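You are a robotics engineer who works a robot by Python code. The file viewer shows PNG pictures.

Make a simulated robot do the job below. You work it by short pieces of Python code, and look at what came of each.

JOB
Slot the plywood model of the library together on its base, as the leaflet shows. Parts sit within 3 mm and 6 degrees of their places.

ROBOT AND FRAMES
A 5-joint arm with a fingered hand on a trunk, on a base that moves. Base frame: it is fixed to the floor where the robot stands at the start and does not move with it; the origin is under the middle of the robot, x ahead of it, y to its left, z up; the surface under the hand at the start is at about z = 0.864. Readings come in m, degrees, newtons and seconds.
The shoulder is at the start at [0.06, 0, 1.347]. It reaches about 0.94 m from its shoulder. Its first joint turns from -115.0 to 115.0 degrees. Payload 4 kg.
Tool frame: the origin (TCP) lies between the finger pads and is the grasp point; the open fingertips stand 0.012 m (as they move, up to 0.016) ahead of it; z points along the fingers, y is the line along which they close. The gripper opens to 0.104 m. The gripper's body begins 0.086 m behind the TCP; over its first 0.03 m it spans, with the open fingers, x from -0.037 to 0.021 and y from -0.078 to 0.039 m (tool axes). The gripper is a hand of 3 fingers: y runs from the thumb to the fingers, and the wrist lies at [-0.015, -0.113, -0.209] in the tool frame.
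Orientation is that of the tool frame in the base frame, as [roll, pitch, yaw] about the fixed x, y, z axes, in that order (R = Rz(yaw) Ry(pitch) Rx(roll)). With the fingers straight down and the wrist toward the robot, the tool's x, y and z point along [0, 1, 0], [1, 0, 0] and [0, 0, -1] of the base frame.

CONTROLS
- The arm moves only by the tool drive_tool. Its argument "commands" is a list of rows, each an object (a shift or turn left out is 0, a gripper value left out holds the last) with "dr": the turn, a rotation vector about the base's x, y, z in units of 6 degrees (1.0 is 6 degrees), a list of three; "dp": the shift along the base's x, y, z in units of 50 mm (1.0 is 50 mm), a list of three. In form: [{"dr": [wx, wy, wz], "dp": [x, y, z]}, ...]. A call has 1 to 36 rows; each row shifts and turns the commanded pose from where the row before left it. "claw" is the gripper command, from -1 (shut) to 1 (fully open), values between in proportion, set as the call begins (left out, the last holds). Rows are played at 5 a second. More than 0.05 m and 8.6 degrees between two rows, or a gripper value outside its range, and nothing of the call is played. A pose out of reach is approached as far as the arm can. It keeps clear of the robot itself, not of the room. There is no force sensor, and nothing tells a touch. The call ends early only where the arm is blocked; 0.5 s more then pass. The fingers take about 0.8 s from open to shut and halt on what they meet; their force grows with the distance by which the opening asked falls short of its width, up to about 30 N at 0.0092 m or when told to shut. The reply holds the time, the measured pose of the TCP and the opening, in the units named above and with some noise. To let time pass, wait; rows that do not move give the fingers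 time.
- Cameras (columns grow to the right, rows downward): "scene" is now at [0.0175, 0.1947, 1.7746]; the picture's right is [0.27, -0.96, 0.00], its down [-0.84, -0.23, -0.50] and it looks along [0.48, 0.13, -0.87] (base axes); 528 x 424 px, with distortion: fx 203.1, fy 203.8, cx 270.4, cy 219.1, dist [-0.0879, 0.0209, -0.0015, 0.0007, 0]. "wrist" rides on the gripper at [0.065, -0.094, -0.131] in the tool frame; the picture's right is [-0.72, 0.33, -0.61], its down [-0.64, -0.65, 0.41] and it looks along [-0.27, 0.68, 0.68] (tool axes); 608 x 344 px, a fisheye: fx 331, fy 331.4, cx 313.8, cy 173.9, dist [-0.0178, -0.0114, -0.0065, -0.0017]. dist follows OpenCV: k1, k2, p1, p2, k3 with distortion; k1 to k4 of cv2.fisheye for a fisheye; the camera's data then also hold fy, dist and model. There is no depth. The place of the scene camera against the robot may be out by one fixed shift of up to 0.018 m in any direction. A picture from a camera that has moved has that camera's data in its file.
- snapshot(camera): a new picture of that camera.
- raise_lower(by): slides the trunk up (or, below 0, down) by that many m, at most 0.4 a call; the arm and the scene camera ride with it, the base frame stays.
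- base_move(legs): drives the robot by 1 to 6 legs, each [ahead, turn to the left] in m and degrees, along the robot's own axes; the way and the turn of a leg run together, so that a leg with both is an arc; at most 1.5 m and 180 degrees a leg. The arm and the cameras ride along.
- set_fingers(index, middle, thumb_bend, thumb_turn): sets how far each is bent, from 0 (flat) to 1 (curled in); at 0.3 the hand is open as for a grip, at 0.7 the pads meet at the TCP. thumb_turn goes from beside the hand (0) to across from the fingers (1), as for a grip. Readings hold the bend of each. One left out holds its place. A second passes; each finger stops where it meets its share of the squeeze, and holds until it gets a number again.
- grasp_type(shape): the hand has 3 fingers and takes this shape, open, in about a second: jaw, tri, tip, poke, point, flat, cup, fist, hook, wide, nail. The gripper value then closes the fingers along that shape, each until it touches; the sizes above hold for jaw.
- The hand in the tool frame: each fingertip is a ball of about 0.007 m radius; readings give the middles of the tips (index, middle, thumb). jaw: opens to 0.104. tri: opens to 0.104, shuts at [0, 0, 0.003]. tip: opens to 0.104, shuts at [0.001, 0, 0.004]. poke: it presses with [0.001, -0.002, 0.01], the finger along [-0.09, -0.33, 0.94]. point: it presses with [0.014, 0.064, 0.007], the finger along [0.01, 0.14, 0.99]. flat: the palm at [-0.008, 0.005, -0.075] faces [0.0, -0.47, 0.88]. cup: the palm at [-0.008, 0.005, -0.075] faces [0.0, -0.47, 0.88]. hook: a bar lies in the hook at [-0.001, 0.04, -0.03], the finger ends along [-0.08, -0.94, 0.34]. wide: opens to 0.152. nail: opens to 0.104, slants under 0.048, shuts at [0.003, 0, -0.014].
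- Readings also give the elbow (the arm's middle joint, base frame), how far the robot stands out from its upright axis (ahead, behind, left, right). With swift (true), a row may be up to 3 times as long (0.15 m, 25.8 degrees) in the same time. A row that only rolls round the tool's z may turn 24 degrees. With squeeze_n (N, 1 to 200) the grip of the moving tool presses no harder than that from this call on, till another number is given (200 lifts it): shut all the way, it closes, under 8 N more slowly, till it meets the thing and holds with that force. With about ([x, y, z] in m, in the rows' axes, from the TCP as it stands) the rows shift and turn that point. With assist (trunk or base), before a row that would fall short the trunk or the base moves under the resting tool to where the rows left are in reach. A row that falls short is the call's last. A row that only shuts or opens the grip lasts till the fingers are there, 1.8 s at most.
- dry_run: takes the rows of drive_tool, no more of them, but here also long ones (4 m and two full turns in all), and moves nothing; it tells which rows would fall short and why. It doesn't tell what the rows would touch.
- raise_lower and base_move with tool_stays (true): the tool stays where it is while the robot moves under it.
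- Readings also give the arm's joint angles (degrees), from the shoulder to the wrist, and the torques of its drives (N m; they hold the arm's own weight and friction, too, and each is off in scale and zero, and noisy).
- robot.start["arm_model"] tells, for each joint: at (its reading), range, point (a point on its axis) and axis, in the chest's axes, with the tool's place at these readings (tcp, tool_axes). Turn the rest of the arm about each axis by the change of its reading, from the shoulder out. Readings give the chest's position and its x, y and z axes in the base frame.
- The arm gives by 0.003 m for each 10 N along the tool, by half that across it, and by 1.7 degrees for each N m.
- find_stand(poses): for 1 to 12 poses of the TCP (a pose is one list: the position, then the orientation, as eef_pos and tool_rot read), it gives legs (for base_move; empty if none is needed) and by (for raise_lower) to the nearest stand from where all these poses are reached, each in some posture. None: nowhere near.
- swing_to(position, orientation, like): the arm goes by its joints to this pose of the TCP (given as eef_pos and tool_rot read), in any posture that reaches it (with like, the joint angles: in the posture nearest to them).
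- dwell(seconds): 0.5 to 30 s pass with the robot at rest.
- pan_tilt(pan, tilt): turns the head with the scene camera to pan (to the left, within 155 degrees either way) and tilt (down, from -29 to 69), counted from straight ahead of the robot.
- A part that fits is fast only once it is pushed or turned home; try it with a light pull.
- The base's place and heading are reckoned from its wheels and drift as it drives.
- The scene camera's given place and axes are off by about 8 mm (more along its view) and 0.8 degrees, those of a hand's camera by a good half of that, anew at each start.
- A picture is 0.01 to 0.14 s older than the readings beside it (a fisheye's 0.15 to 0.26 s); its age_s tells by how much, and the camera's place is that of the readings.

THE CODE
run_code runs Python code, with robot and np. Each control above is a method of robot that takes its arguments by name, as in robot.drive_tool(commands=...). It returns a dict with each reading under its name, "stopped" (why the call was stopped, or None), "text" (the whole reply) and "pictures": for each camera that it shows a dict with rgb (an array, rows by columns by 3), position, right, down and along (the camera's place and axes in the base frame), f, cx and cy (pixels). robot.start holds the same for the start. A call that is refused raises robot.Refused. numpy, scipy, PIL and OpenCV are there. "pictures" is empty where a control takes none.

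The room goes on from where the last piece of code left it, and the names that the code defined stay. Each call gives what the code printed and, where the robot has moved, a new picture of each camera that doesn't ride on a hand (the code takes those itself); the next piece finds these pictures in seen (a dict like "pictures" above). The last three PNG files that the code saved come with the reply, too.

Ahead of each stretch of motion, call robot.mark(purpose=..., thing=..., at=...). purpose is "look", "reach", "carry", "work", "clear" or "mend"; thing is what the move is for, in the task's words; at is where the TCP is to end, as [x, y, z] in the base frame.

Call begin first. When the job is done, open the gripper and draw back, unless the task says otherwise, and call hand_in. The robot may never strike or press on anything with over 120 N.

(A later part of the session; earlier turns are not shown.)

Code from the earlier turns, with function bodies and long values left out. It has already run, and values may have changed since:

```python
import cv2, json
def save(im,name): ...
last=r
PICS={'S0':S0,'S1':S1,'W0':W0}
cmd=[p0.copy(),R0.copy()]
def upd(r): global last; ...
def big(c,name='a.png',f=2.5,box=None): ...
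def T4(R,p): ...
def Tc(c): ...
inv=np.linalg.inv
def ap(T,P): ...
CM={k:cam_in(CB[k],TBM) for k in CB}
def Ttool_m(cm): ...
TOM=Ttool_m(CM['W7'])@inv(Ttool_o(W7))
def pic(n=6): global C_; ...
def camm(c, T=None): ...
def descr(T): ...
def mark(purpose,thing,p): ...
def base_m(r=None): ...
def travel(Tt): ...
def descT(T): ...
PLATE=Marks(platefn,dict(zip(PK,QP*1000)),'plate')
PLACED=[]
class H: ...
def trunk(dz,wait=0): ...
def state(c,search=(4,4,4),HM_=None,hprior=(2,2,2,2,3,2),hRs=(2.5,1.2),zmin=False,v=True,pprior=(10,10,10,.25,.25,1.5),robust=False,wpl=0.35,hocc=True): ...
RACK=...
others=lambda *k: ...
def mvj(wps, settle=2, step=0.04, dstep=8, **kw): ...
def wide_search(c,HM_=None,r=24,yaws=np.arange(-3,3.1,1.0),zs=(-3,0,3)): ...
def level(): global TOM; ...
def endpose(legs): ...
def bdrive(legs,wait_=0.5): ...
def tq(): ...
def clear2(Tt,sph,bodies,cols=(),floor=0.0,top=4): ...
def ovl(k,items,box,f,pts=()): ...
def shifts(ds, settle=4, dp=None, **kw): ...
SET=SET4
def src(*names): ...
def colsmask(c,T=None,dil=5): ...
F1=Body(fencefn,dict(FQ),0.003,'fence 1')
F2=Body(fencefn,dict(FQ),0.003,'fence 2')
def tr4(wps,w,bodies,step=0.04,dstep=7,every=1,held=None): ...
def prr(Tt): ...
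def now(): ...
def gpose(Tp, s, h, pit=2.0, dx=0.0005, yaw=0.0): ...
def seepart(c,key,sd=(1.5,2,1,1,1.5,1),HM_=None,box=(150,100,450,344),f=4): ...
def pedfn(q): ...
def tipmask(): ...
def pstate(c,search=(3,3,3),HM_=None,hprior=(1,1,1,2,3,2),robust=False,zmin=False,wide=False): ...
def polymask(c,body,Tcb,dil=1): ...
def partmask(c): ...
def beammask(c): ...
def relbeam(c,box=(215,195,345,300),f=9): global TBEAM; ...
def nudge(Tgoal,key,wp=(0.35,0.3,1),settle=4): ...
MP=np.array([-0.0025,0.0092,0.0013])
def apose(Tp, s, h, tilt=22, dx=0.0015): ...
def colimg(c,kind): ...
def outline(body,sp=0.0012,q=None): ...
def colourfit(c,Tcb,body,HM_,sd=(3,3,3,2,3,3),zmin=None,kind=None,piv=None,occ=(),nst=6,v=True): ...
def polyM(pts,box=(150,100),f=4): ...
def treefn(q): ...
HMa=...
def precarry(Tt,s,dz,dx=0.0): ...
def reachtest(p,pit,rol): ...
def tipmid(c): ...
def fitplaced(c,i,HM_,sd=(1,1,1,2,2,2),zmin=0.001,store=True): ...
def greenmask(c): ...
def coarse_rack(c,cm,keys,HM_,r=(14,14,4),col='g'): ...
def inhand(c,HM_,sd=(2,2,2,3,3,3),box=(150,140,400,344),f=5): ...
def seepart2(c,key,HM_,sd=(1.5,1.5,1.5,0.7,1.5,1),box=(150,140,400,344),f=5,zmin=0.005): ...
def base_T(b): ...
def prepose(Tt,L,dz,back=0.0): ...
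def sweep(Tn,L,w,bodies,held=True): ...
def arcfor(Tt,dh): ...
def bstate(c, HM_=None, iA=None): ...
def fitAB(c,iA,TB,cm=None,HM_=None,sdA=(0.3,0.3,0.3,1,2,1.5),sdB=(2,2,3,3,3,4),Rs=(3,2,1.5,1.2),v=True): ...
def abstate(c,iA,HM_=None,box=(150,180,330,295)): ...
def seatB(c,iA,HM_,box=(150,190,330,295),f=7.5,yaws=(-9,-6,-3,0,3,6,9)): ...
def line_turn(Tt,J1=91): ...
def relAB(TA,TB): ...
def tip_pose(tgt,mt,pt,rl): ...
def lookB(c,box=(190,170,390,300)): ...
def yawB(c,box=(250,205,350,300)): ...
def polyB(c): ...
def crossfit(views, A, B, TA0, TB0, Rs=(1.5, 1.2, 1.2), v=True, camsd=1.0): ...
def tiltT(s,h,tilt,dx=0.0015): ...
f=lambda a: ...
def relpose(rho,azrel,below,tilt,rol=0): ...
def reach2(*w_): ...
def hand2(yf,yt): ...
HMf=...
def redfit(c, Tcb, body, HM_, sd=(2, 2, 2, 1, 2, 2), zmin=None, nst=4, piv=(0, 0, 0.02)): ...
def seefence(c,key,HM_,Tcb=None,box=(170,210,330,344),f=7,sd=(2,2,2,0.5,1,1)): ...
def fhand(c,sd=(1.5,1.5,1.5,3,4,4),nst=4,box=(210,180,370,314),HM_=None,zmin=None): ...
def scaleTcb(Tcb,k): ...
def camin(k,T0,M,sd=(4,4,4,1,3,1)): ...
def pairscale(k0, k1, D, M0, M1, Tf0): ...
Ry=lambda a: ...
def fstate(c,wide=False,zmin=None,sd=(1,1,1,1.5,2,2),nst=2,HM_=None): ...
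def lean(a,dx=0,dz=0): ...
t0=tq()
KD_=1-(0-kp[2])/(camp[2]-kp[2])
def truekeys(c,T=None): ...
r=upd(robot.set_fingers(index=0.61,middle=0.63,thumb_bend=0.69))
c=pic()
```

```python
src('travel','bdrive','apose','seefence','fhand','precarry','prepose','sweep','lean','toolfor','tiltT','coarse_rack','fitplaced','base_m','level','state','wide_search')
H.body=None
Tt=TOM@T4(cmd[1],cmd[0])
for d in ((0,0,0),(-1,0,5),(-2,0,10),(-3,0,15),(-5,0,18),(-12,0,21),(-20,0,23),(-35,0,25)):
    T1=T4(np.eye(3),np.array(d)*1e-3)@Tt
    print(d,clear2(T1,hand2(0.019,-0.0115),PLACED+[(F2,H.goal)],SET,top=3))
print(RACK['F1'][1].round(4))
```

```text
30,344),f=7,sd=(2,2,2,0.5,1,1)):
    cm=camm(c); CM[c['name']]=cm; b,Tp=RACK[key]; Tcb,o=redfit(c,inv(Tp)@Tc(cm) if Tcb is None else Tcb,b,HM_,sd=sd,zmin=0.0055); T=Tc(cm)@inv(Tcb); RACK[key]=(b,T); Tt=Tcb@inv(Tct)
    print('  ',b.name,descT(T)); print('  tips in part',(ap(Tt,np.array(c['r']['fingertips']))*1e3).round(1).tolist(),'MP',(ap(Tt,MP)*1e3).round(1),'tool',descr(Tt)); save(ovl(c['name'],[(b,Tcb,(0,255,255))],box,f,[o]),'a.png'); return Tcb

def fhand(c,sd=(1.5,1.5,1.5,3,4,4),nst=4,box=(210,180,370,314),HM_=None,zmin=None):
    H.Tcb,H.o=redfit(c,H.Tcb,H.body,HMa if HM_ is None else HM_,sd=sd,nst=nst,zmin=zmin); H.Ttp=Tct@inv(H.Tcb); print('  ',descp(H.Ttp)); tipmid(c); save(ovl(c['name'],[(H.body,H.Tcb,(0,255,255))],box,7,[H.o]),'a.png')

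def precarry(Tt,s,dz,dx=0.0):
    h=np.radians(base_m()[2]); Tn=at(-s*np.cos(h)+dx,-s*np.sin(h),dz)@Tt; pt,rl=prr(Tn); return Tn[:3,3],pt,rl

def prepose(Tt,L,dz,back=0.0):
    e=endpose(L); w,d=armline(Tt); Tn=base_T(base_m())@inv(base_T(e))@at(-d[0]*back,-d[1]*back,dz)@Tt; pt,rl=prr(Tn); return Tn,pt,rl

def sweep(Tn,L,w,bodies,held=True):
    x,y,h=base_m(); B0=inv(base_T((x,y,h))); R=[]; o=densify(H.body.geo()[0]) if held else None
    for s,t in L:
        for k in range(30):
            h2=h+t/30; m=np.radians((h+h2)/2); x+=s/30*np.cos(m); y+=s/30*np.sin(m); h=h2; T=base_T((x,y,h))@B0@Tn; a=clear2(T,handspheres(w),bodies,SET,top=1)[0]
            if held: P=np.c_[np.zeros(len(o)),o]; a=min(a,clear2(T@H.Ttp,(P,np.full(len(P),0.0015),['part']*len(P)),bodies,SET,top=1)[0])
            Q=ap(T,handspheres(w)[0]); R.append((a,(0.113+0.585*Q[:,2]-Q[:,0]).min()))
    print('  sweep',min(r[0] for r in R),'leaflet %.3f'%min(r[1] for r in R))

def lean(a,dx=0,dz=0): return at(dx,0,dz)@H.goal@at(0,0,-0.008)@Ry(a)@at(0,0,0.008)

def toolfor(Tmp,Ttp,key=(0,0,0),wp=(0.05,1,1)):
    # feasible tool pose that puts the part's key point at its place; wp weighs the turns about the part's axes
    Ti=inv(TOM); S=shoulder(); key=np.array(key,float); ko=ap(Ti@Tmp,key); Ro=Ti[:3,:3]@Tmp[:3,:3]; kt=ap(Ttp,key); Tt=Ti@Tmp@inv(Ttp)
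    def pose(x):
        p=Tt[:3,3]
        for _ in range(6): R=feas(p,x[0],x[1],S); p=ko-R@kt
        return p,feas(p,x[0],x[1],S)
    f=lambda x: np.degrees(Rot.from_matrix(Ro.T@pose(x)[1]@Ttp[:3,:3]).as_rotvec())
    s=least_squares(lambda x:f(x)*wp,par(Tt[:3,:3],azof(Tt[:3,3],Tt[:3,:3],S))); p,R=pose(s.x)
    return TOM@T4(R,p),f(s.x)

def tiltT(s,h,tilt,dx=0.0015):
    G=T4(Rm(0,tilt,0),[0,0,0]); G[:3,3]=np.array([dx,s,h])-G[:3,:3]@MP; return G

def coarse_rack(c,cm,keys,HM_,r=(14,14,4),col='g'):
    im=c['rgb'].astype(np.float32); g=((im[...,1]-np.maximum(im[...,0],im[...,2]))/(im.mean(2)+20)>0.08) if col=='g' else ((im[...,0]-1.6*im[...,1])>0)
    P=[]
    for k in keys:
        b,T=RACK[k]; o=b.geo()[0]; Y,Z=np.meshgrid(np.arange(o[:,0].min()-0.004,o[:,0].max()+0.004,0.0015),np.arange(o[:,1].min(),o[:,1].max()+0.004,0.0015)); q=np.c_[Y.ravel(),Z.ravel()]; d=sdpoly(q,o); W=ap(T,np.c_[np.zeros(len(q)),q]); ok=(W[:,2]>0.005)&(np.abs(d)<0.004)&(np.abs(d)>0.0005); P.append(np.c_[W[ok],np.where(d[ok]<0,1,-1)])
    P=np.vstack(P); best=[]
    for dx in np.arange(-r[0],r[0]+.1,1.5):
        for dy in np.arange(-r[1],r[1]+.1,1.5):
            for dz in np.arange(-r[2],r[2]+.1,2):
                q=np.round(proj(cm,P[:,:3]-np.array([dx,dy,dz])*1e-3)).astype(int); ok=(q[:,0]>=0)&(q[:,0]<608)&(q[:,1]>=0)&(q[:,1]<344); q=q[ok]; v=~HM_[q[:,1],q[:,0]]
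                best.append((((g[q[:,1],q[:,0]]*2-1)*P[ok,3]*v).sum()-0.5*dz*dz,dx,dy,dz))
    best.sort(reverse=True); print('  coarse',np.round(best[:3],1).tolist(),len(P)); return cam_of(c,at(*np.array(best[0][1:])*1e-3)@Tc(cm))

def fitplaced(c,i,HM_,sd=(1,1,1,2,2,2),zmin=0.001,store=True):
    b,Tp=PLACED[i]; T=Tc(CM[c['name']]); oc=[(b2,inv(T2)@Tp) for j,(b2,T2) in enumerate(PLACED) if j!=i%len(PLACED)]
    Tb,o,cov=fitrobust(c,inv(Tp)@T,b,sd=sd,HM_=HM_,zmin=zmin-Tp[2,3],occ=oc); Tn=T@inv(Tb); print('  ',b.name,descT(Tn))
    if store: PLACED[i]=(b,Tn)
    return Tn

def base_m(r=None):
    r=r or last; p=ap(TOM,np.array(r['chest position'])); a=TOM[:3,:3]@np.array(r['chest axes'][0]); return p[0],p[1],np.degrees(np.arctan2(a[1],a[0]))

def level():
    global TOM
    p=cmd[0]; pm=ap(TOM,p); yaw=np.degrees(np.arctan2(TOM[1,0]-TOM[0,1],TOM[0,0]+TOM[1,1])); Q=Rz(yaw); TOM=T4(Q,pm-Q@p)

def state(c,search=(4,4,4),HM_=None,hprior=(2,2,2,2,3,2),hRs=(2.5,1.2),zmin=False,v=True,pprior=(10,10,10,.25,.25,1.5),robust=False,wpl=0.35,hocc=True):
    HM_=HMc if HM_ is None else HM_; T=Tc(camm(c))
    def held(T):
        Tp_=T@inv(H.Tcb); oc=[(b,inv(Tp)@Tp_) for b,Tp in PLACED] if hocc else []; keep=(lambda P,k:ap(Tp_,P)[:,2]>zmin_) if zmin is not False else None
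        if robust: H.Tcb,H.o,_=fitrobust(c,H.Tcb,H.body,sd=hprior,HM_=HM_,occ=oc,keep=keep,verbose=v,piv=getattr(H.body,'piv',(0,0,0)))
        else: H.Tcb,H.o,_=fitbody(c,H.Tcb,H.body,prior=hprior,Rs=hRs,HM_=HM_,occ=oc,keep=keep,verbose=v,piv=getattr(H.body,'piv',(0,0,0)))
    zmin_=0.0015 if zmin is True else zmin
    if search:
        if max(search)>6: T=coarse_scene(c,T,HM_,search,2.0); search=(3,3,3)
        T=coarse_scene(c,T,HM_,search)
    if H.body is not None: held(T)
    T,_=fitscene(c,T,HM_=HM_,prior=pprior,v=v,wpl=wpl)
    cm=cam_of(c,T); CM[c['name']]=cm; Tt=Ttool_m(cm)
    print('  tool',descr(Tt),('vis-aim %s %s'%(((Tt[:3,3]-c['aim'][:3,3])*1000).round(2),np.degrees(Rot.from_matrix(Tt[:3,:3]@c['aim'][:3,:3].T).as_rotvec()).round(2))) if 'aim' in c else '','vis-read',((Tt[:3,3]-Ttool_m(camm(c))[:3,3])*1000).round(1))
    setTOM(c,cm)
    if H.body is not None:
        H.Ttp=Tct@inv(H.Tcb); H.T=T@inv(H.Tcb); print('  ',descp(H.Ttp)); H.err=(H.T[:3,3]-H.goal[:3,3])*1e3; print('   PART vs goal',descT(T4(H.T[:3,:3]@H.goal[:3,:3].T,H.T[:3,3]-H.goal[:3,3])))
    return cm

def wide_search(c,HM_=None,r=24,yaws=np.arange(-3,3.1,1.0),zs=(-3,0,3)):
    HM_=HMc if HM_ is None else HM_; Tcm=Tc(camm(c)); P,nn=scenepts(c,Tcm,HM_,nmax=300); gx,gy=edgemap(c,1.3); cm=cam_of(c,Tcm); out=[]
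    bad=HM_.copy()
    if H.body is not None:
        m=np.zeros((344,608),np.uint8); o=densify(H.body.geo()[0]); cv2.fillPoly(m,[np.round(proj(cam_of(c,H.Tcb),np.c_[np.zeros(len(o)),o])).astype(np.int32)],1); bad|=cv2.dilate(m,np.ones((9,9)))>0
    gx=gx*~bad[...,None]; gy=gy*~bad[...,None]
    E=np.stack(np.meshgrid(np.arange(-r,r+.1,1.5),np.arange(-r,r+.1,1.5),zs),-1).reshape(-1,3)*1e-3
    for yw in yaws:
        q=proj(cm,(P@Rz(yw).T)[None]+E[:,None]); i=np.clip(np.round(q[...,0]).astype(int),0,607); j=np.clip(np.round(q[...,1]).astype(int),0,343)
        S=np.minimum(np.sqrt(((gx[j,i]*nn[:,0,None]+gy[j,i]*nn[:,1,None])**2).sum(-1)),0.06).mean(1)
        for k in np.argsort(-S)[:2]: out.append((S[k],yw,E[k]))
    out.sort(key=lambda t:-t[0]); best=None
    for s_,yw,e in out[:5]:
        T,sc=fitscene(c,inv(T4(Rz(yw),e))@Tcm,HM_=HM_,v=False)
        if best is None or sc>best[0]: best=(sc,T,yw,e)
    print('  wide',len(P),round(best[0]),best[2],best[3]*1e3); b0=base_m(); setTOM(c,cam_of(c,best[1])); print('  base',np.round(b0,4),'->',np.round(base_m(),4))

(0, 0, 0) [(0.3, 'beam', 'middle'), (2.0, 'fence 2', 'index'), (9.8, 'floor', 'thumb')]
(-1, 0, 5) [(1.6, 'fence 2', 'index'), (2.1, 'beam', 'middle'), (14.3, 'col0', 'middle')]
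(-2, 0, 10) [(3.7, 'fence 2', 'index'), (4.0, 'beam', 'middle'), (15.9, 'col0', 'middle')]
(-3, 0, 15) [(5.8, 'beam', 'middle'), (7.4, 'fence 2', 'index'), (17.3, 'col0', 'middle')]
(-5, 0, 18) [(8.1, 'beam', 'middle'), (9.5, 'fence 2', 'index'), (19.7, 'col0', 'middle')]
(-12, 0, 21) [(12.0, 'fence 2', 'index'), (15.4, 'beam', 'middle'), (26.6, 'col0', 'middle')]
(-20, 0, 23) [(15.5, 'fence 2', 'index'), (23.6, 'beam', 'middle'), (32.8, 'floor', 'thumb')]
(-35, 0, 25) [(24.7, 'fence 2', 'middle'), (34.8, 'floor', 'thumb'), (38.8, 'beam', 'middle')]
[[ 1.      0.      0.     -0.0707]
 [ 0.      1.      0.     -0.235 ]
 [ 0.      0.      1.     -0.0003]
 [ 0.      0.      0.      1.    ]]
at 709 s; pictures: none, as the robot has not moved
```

```python
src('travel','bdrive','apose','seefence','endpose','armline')
print(base_m(), MP)
for k in range(332,357):
    n='W%d'%k
    if n in PICS:
        r=PICS[n]['r']; print(n,r['time'],np.round(base_m(r),3),r['bend'],descr(Ttool_m(CM[n])) if n in CM else '', r['joint angles'])
```

```text
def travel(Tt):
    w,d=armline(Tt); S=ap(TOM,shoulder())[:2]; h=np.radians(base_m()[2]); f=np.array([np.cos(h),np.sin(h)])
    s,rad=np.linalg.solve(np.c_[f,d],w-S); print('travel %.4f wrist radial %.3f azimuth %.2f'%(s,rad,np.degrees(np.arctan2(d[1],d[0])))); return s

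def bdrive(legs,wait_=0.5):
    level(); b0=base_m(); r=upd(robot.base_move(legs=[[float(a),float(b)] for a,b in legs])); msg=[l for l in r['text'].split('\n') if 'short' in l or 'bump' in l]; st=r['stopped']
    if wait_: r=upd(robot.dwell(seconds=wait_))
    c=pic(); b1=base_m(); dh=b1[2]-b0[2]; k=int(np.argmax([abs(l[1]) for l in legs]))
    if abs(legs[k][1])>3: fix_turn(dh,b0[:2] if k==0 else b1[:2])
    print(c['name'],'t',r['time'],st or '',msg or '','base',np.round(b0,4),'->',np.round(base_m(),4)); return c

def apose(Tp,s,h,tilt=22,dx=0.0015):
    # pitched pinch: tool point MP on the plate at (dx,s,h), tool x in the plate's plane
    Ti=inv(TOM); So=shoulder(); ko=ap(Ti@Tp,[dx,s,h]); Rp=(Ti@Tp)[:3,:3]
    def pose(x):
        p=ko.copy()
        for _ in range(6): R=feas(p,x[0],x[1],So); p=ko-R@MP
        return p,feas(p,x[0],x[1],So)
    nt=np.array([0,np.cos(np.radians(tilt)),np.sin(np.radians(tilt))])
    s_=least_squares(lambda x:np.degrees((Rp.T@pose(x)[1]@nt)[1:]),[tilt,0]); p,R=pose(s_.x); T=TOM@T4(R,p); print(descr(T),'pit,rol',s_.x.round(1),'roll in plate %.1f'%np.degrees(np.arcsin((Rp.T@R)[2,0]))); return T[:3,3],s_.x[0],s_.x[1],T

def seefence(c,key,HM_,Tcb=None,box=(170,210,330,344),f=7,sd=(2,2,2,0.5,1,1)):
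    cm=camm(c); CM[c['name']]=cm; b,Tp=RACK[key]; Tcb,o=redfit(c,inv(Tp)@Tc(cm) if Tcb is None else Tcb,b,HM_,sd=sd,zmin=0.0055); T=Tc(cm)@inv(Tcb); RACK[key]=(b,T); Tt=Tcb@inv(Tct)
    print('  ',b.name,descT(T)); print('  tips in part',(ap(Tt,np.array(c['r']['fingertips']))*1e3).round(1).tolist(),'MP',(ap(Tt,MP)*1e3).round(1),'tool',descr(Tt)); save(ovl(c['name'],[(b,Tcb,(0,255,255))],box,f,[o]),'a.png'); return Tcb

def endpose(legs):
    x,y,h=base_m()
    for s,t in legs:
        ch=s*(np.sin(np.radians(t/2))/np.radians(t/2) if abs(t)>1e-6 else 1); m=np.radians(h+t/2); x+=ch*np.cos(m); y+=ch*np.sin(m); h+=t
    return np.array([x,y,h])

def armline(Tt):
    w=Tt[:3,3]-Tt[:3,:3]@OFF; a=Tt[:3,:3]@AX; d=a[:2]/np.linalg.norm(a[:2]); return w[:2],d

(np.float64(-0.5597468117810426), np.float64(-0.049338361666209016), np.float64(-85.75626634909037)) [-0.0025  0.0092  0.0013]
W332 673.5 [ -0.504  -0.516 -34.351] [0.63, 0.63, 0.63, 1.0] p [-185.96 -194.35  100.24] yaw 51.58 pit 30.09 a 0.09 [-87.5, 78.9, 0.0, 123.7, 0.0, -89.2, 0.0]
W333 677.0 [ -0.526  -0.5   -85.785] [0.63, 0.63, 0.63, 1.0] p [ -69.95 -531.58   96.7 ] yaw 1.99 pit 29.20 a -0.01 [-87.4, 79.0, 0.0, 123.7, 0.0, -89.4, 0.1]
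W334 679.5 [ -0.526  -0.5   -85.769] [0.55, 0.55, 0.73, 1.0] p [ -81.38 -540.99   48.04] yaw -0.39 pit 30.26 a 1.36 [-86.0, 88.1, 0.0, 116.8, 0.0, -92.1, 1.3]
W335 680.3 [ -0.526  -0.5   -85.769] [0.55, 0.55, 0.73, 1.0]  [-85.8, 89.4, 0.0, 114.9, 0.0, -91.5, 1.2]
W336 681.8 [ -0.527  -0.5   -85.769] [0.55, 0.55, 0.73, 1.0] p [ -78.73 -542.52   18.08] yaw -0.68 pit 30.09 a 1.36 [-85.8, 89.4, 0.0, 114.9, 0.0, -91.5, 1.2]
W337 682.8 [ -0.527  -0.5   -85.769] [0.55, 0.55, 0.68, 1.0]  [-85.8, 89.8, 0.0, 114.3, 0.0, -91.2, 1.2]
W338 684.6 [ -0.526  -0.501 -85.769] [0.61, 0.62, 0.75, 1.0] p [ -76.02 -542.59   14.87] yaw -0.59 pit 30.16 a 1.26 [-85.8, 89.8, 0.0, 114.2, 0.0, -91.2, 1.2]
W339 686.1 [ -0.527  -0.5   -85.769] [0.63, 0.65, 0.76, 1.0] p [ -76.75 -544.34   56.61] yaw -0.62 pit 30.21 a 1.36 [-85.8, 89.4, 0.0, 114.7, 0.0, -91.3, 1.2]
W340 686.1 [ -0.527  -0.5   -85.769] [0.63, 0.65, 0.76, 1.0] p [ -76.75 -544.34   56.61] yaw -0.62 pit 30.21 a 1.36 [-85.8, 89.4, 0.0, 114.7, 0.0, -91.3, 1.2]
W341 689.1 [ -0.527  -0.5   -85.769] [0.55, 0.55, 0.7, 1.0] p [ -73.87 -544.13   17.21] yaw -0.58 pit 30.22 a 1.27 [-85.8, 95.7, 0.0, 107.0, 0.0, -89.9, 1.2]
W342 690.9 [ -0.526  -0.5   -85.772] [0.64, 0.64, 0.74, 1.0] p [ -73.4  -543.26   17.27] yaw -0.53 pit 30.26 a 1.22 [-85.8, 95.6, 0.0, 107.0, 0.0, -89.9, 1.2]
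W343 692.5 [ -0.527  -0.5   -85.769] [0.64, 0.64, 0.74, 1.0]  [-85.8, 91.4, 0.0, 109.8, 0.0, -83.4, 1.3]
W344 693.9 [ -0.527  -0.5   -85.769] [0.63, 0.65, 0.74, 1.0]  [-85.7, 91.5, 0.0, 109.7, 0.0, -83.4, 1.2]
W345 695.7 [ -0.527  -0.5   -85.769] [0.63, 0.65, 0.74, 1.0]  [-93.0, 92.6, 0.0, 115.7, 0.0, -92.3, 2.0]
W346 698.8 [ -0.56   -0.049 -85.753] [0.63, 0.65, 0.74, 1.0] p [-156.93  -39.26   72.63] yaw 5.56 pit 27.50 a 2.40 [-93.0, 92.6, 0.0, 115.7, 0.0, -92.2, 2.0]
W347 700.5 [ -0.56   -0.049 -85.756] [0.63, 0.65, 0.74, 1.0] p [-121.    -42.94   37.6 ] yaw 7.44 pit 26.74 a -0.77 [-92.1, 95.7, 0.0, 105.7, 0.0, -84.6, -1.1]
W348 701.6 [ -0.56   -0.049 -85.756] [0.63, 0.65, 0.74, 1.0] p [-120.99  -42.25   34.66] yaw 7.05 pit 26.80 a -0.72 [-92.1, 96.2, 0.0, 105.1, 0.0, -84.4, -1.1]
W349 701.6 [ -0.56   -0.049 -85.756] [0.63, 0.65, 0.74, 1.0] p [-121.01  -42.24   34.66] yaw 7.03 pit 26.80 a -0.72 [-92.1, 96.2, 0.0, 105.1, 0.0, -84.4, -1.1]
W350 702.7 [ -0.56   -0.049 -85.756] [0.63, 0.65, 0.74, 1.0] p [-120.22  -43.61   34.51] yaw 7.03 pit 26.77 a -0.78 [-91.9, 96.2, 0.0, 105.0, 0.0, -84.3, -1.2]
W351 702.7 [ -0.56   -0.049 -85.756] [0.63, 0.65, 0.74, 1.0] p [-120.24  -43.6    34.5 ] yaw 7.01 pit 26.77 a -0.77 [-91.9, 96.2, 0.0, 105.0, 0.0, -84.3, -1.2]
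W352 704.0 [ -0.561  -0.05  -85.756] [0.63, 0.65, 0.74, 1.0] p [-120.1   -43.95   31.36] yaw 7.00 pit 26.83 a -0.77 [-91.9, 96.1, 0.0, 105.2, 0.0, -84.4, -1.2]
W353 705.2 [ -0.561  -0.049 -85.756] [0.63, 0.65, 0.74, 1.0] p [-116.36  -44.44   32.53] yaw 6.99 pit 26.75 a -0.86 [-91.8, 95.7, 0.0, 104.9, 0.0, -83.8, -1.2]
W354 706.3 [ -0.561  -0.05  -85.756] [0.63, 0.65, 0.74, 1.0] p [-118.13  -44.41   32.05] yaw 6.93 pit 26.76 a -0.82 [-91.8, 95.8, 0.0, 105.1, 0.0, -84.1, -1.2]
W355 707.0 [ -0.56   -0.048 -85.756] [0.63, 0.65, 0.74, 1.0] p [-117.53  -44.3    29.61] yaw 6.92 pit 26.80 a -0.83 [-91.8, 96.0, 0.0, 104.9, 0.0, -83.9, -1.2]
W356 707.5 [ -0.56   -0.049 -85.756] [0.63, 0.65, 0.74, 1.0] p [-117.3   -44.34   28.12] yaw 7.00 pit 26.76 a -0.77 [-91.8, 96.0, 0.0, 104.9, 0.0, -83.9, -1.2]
at 709 s; pictures: none, as the robot has not moved
```

```python
PLACED.append((F2,H.goal.copy()))
p0=now()[0]
mark('clear','right fence',p0+np.array([-0.04,0,0.028]))
c=shifts([(-1.5,0,6),(-3,0,13),(-8,0,20),(-22,0,25),(-40,0,28)],settle=3)
big(c,'a.png',f=2)
```

```text
W359 t 710.6  tq [-0.28, -15.27, 2.11, -1.01, 0.09]
at 711 s; pictures: scene, a.png
```

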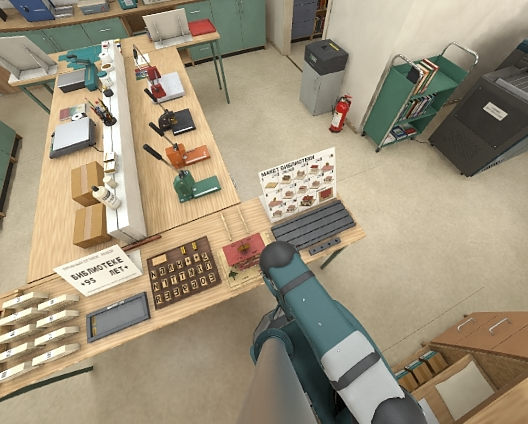

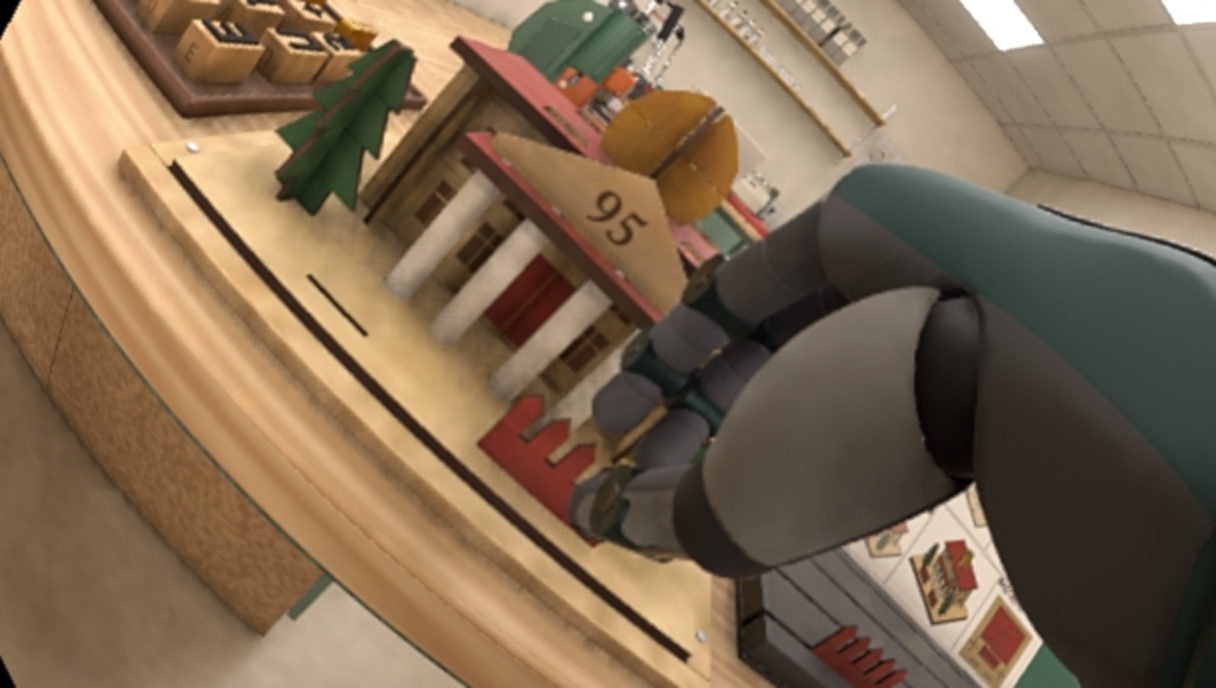

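```python
print(last['bend'],last['fingertips'])
HMx=cv2.dilate((HMa|HMf).astype(np.uint8),np.ones((5,5)))>0
level(); cm=state(c,search=(3,3,3),HM_=HMx|(colsmask(c)&~beammask(c)),pprior=(10,10,10,.4,.4,1.5))
T=Tc(cm)
Tcb,o=redfit(c,inv(H.goal)@T,F2,HMx,sd=(2,2,2,2,3,2),zmin=0.0005); Tn=T@inv(Tcb); print(descT(Tn))
camp=T[:3,3]; print('scaled',(camp+(Tn[:3,3]-camp)*KD_)*1e3)
im1=ovl(c['name'],[(F2,Tcb,(0,255,255))],(220,180,330,290),7,[o])
im2=ovl(c['name'],[(F1,inv(RACK['F1'][1])@T,(0,255,255))],(370,234,480,344),7)
save(np.hstack([im1,im2]),'a.png')
```

```text
[0.61, 0.64, 0.7, 1.0] [[0.0059, 0.019, 0.0036], [-0.011, 0.0154, 0.003], [-0.0007, -0.0096, 0.0032]]
  scene plate:73/0.10 front wall:161/0.17 back wall:12/0.29 side wall L:93/0.14 roof:152/0.19 dome A:77/0.62 dome B:61/0.30 beam:132/0.35 pediment:53/0.98 tree A1:79/0.34 tree B2:100/0.42 fence 2:40/0.63 e [-0.91 -0.82 -0.75 -0.35  0.67 -0.34] sd [0.26 0.2  0.13 0.09 0.09 0.15]
  tool p [-157.82  -44.93   53.19] yaw 7.87 pit 26.70 a -0.87 vis-aim [-0.54 -0.6   0.06] [-0.07  0.06  0.22] vis-read [ 0.5 -0.4 -0.4]
  red fit n 86 mad 0.15 mean 0.06 sd [0.95 0.18 0.66 0.45 1.44 1.38]
p [-107.34  -48.78   -1.5 ] rot [-1.06 -3.27 -1.15]
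scaled [-111.4343  -47.7454    1.1148]
at 711 s; pictures: a.png
```

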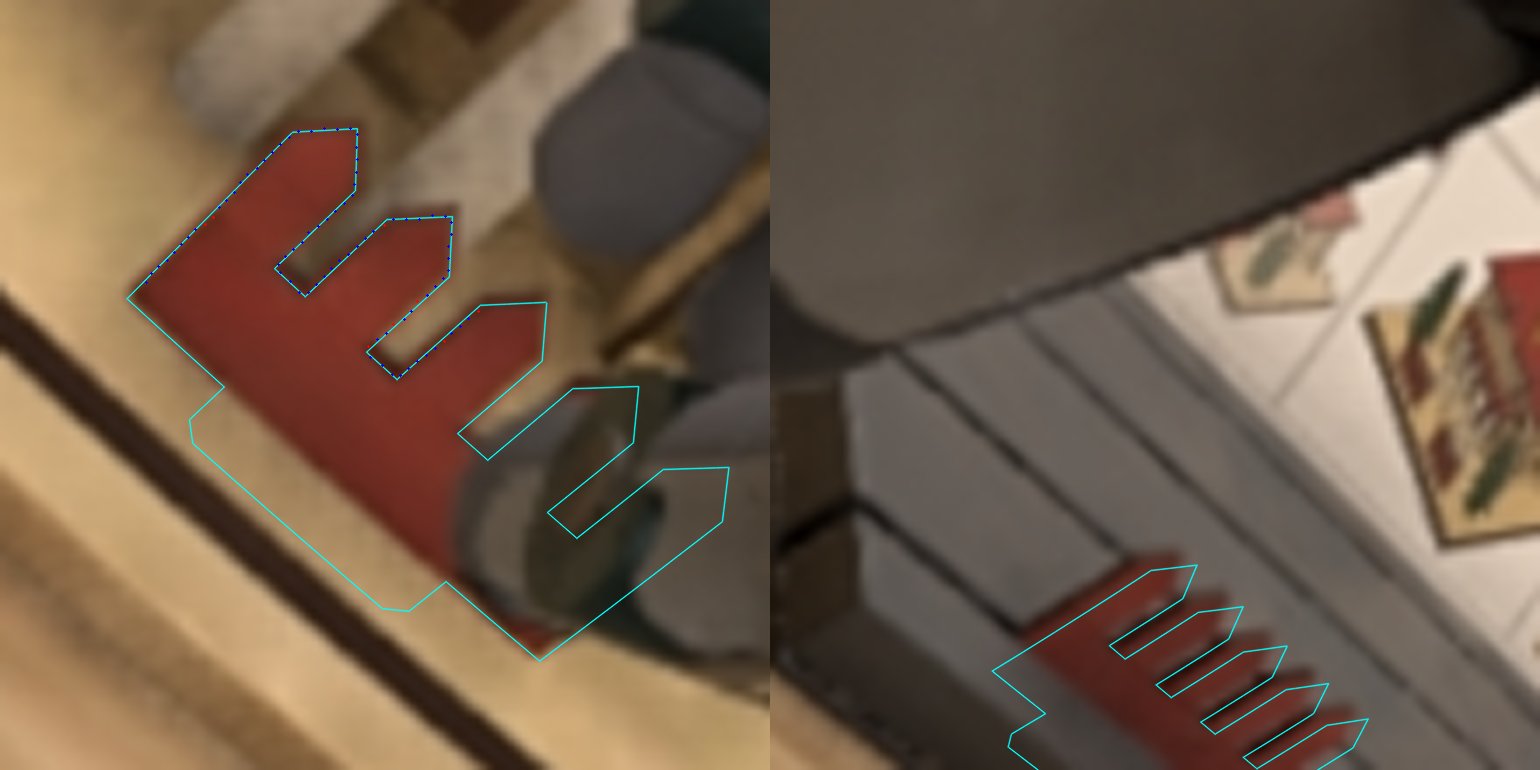

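```python
Tp=RACK['F1'][1]
Tt=Tp@tiltT(0,0.026,24,0.0015); print(descr(Tt)); s=travel(Tt)
Tn=TOM@T4(cmd[1],cmd[0])
sweep(Tn,[(s,0)],0.03,others(),held=False)
print(endpose([(s,0)]))
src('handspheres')
```

```text
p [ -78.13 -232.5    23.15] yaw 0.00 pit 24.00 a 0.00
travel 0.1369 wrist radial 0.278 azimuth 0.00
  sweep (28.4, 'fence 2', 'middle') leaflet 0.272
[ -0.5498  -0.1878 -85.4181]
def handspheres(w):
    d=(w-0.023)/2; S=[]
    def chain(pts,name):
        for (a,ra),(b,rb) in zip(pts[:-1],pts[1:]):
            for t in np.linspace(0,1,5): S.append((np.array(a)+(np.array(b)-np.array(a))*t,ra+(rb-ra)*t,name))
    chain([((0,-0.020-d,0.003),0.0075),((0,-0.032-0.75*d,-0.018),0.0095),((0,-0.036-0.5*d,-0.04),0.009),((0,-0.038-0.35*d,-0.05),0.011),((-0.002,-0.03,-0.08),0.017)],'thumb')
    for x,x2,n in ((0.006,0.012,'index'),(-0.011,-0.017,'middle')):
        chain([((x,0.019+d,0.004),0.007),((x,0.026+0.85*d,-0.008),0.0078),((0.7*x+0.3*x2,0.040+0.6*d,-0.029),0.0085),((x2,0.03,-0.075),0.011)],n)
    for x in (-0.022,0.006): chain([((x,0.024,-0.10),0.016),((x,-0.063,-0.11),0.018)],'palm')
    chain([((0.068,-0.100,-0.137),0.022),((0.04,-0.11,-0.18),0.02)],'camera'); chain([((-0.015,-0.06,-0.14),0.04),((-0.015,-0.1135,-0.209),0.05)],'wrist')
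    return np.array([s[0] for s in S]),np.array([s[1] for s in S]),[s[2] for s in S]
at 711 s; pictures: none, as the robot has not moved
```

```python
mark('reach','left fence',Tt[:3,3])
c=bdrive([(s,0)],wait_=0)
r=upd(robot.set_fingers(index=0.55,middle=0.55,thumb_bend=0.70)); c=pic(); print(r['bend'],r['fingertips'])
cm=camm(c)
save(ovl(c['name'],[(F1,inv(RACK['F1'][1])@Tc(cm),(0,255,255)),(PLATE,Tc(cm),(0,255,0))],(0,0,608,344),2.2),'a.png')
```

```text
W360 t 712.5   base [ -0.5546  -0.0481 -85.42  ] -> [ -0.5434  -0.1813 -85.5499]
[0.55, 0.55, 0.72, 1.0] [[0.0058, 0.0259, 0.0042], [-0.0117, 0.0259, 0.0036], [-0.0011, -0.0074, 0.0039]]
at 713 s; pictures: scene, a.png
```

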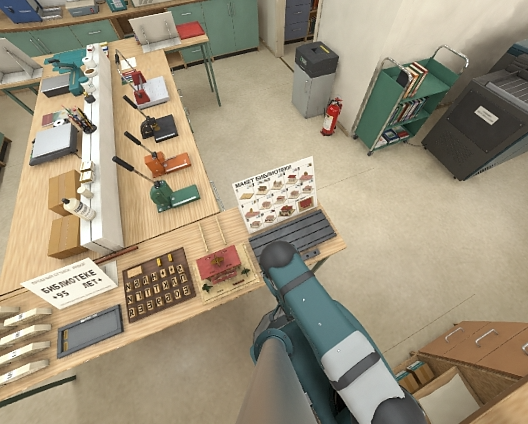

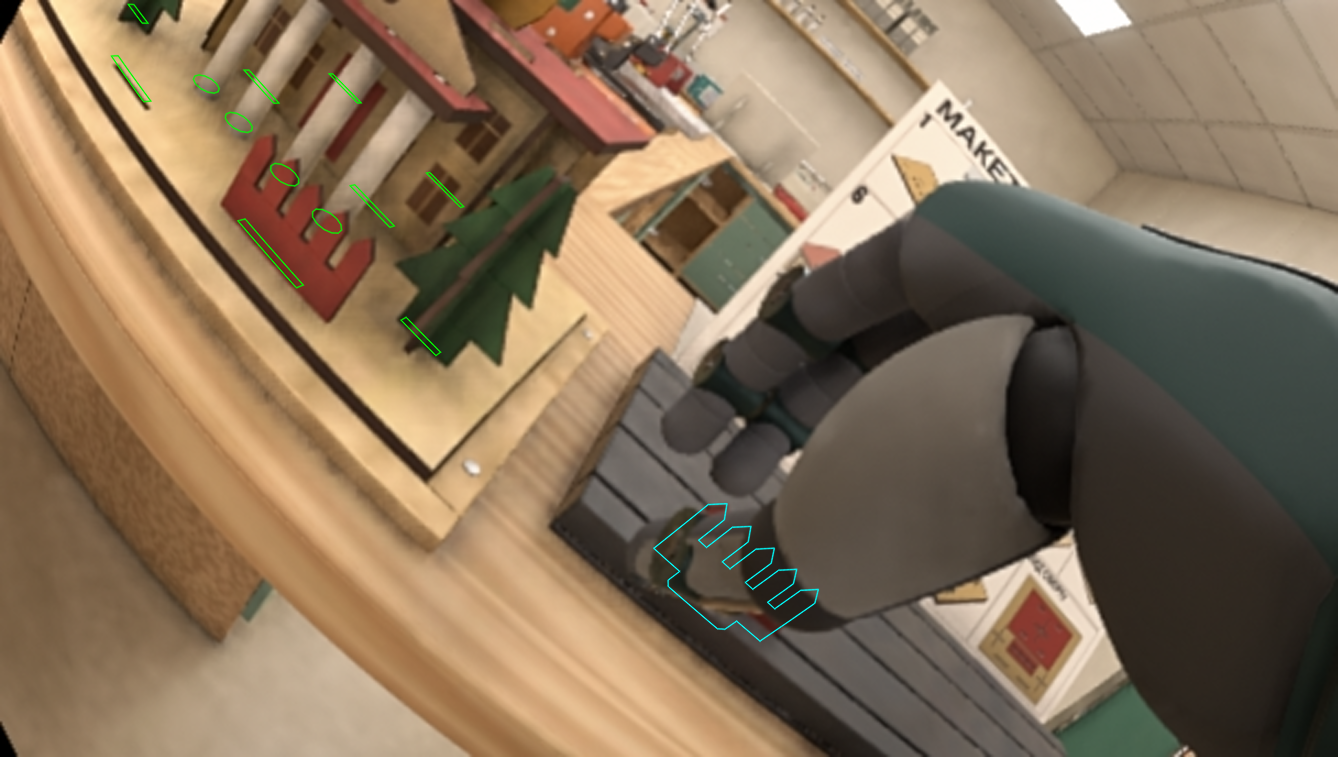

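```python
level(); wide_search(c,HMf|colsmask(c,dil=15),r=9); level()
cm=state(c,search=(3,3,3),HM_=HMf|(colsmask(c)&~beammask(c)),pprior=(10,10,10,.4,.4,1.5)); T=Tc(cm)
Tcb,o=redfit(c,inv(H.goal)@T,F2,HMf,sd=(2,2,2,2,3,2),zmin=0.0005); Tn=T@inv(Tcb); print(descT(Tn))
camp=T[:3,3]; print('scaled',(camp+(Tn[:3,3]-camp)*KD_)*1e3, 'cam',camp)
print([(i,b.name,descT(T_)) for i,(b,T_) in enumerate(PLACED)])
im1=ovl(c['name'],[(F2,inv(H.goal)@T,(0,255,255))]+[(b,inv(T_)@T,(255,0,255)) for b,T_ in PLACED if 'tree' in b.name],(80,40,290,190),7,[o])
save(im1,'a.png')
```

```text
wide 300 304 0.0 [ 3.  -1.5 -3. ]
  base [ -0.543   -0.1816 -85.5499] -> [ -0.5448  -0.1832 -85.5299]
  scene plate:54/0.05 front wall:151/0.08 back wall:19/0.09 side wall L:16/0.25 side wall R:50/0.70 roof:122/0.16 dome A:7/1.11 beam:77/1.11 pediment:19/1.35 tree A1:9/0.10 tree A2:132/0.40 tree B2:1/1.60 tree B1:123/0.44 fence 2:107/0.40 e [-0.35 -0.55 -0.41 -0.38  0.24 -0.07] sd [0.27 0.2  0.15 0.07 0.11 0.1 ]
  tool p [-146.97 -179.24   54.28] yaw 7.80 pit 26.36 a -0.84  vis-read [ 0.3  0.  -0.4]
  red fit n 182 mad 0.15 mean 0.07 sd [0.78 0.36 0.45 0.33 0.79 0.55]
p [-107.41  -47.35   -1.75] rot [ 0.54 -1.5   0.65]
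scaled [-111.2681  -49.1907    0.9114] cam [-0.2898 -0.1342  0.1242]
[(0, 'front wall', 'p [-35.    -0.15   0.5 ] rot [ 0.    0.2  -0.03]'), (1, 'back wall', 'p [34.95 -0.1   0.4 ] rot [0.  0.2 0. ]'), (2, 'side wall L', 'p [ 0.  74.8  1.3] rot [ 0.  0. 90.]'), (3, 'side wall R', 'p [ -0.07 -75.51   1.54] rot [ 0.19  0.3  90.03]'), (4, 'roof', 'p [ 0.2  0.6 83. ] rot [ 0. 90.  0.]'), (5, 'dome A', 'p [ 0.09  0.59 85.89] rot [0.  0.  0.8]'), (6, 'dome B', 'p [ 0.   0.4 86.2] rot [ 0.  0. 91.]'), (7, 'beam', 'p [-69.48  -1.15  64.3 ] rot [ 0.52 90.19  0.06]'), (8, 'pediment', 'p [-68.98  -1.67  66.81] rot [ 0.19 -0.64  1.64]'), (9, 'tree A1', 'p [-77.98  97.83  -0.1 ] rot [-0.21  0.5   0.05]'), (10, 'tree A2', 'p [-78.13 -98.22  -0.  ] rot [0.02 0.25 1.39]'), (11, 'tree B2', 'p [-78.    98.02  -0.15] rot [-0.15  0.28 88.73]'), (12, 'tree B1', 'p [-78.5  -97.47   0.01] rot [ 0.82 -0.21 90.08]'), (13, 'fence 2', 'p [-109.87  -48.      0.  ] rot [0. 0. 0.]')]
at 713 s; pictures: a.png
```

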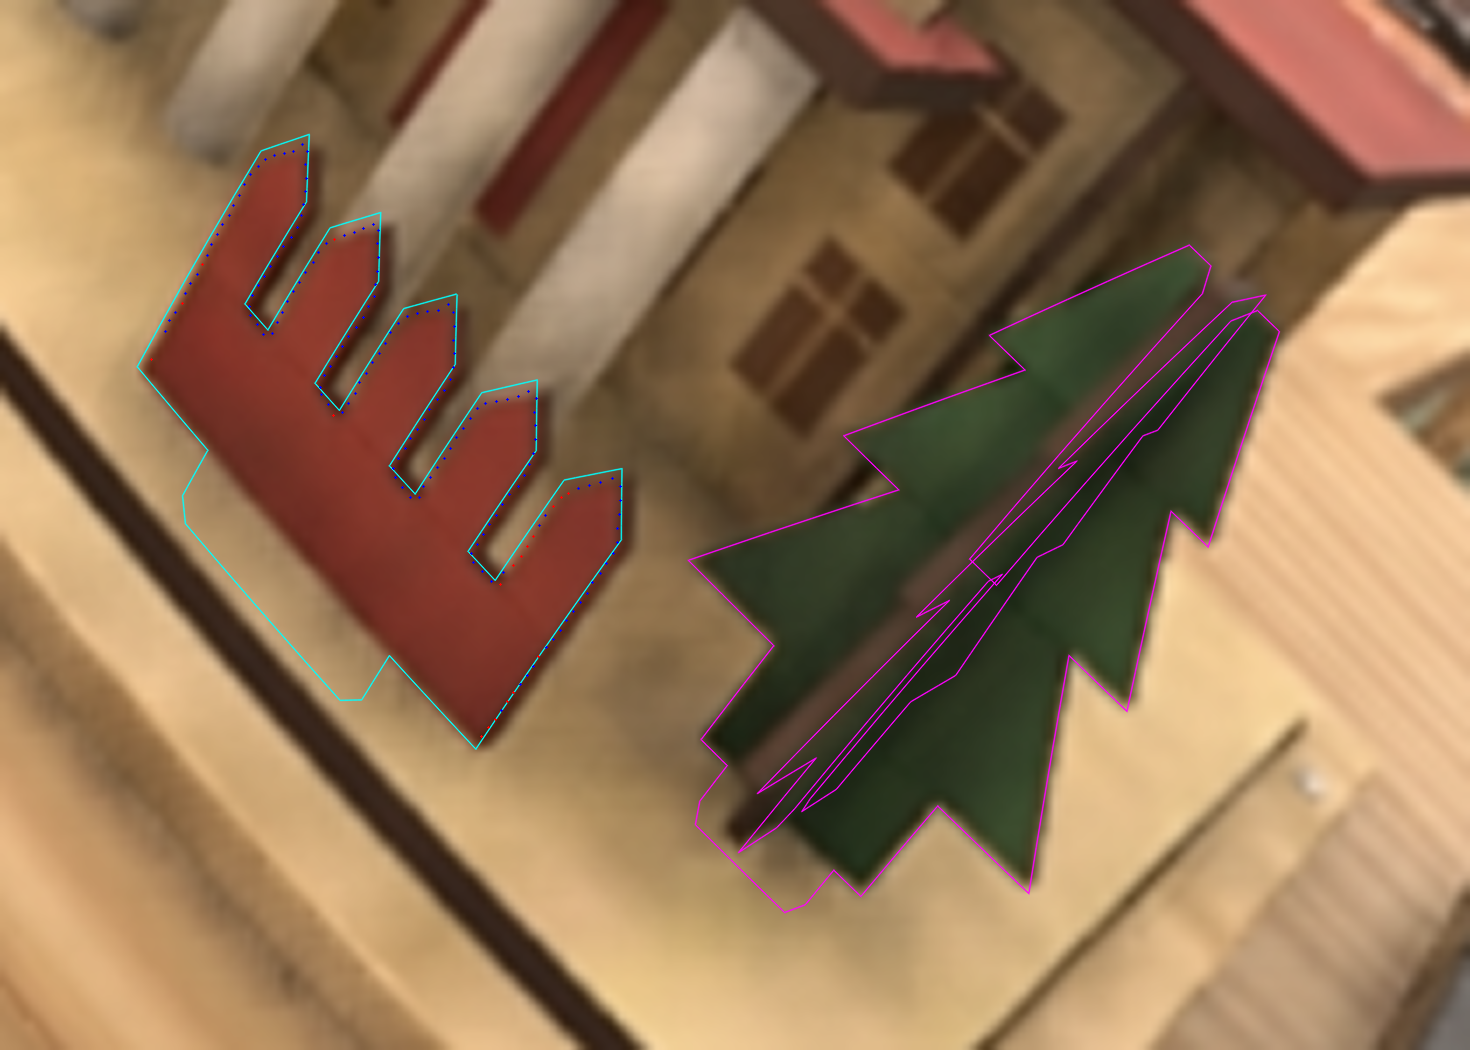

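```python
Tp=RACK['F1'][1]
pA,ptA,rlA,TA=apose(Tp,0,0.046,24,dx=-0.002)
pG,ptG,rlG,TG=apose(Tp,0,0.026,24,dx=0.002)
pm=(now()[0]+pA)/2+np.array([0,0,0.006])
rows=tr4([(pm,25,rlA/2),(pA,ptA,rlA)],0.037,others())
```

```text
p [ -81.63 -232.55   43.1 ] yaw 0.46 pit 24.00 a -1.12 pit,rol [23.8 -1.6] roll in plate -1.0
p [ -77.63 -232.55   23.1 ] yaw 0.46 pit 24.00 a -1.14 pit,rol [23.8 -1.6] roll in plate -1.0
0 p [-130.63 -192.57   54.48] yaw 5.43 pit 25.81 a -0.63 wd 0.443 [(29.0, 'floor', 'thumb')] 
1 p [-114.3  -205.89   54.69] yaw 3.23 pit 25.26 a -0.38 wd 0.450 [(27.9, 'fence 1', 'middle')] 
2 p [ -97.97 -219.22   48.89] yaw 1.78 pit 24.63 a -0.76 wd 0.462 [(17.4, 'fence 1', 'index')] 
3 p [ -81.63 -232.55   43.1 ] yaw 0.46 pit 24.00 a -1.12 wd 0.475 [(15.6, 'fence 1', 'index')] 
every row is in reach
at 713 s; pictures: scene
```

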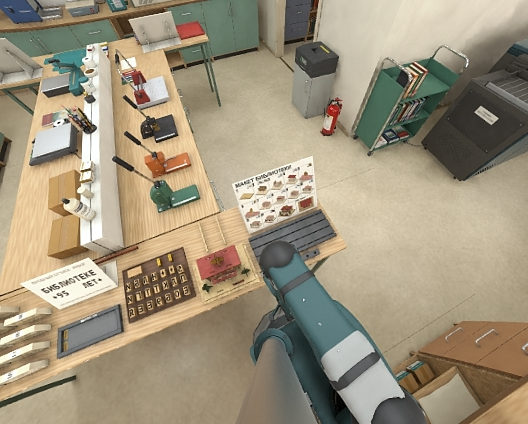

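```python
mark('reach','left fence',pG)
c=mvj([(pm,25,rlA/2),(pA,ptA,rlA)],settle=4)
level(); cm=state(c,search=(3,3,3),HM_=HMf|(colsmask(c)&~beammask(c)),pprior=(10,10,10,.4,.4,1.5))
Tcb=seefence(c,'F1',HMf,box=(190,190,370,344))
```

```text
W362 t 715.1   open 0.0198 J [-84.9, 90.2, 106.8, -77.6, -1.3]
  scene plate:15/0.18 front wall:60/0.28 back wall:42/1.17 side wall R:69/0.22 tree A2:205/0.15 tree B1:161/0.27 fence 2:115/0.21 e [-1.28 -0.42  0.65 -0.19  0.08  0.27] sd [0.27 0.21 0.33 0.12 0.16 0.08]
  tool p [ -81.1  -231.27   46.89] yaw 0.30 pit 23.77 a -1.04 vis-aim [0.53 1.28 3.79] [ 0.08  0.23 -0.13] vis-read [-2.9 -1.4  1.5]
  red fit n 113 mad 0.12 mean -0.04 sd [0.64 0.28 0.52 0.27 0.66 0.52]
   fence 1 p [ -69.46 -235.59   -0.51] rot [-0.41 -0.69 -0.49]
  tips in part [[14.3, 9.9, 53.8], [15.0, -7.1, 54.0], [-16.4, 2.7, 41.1]] MP [-2.1  1.5 50. ] tool p [-11.1    3.88  47.57] yaw 0.60 pit 23.08 a -0.58
at 715 s; pictures: scene, a.png
```

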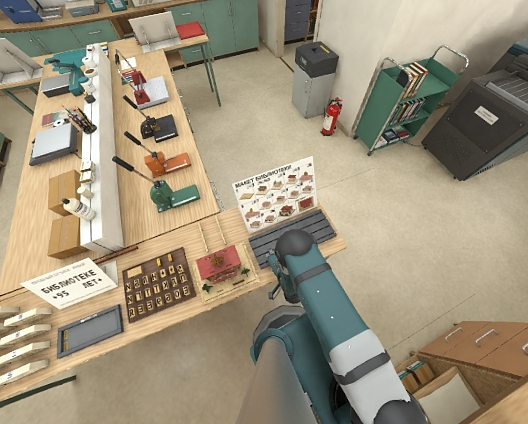

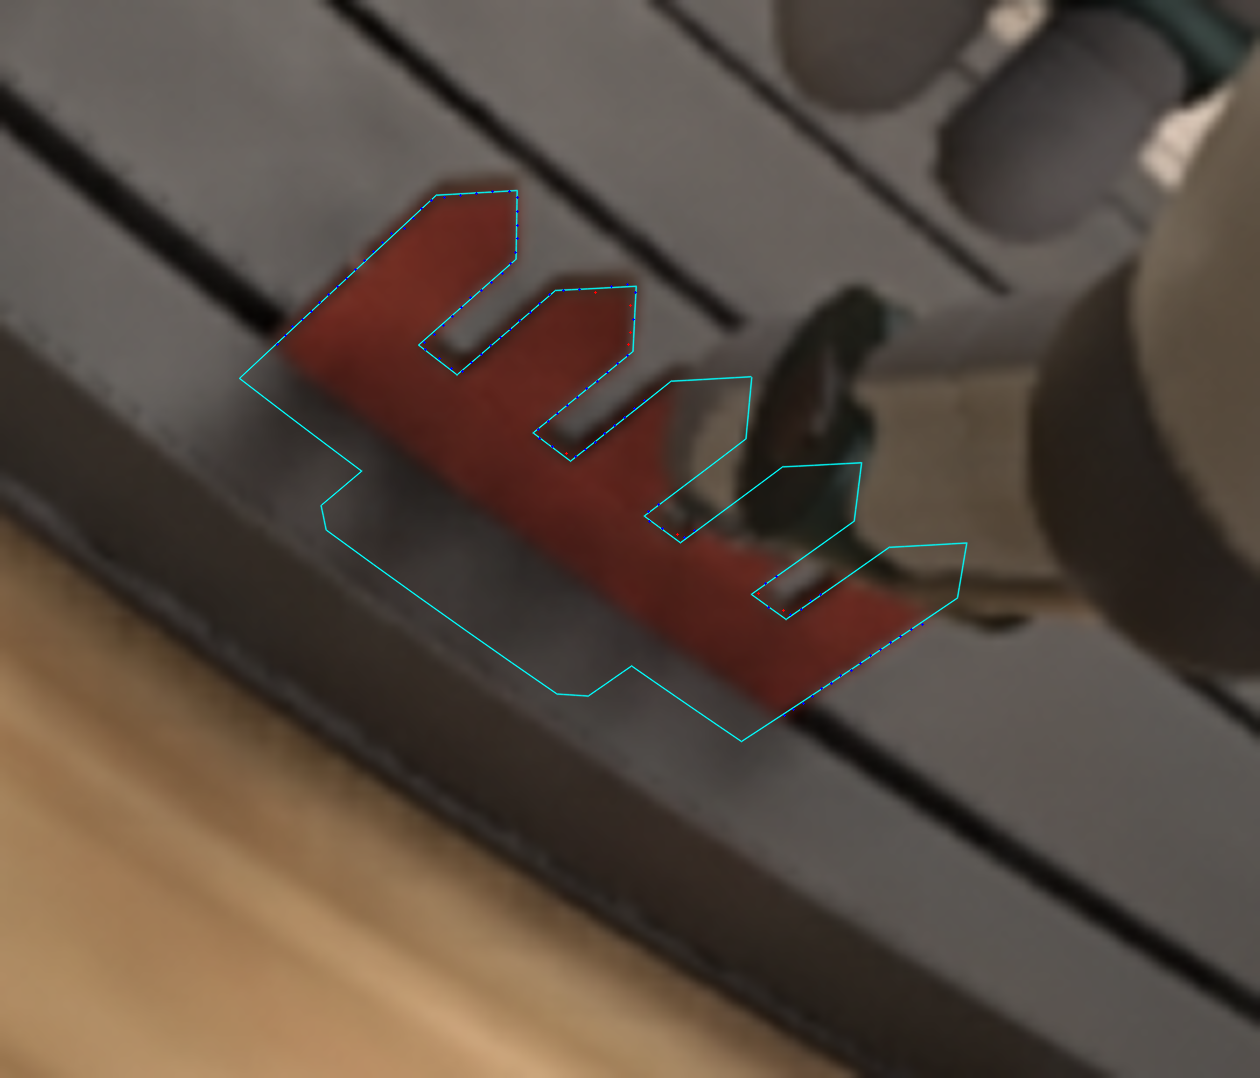

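```python
print('F2 MP in part',(ap(inv(H.Ttp),MP)*1e3).round(1))
c=shifts([(1.5,-1.0,-12),(3.6,-1.8,-23.5)])
Tcb=seefence(c,'F1',HMf,box=(200,170,380,330))
```

```text
F2 MP in part [ 1.6  2.  28.3]
W363 t 716.3  tq [-0.28, -16.34, 0.67, -1.08, 0.09]
  red fit n 79 mad 0.19 mean -0.01 sd [0.72 0.3  0.49 0.33 0.79 0.8 ]
   fence 1 p [ -69.91 -236.09   -1.34] rot [-0.44 -1.6  -0.9 ]
  tips in part [[17.3, 7.7, 28.2], [18.1, -9.3, 28.3], [-13.4, 0.5, 18.6]] MP [ 0.9 -0.8 24.6] tool p [-8.17  1.58 22.36] yaw 0.79 pit 22.13 a -0.61
at 716 s; pictures: scene, a.png
```

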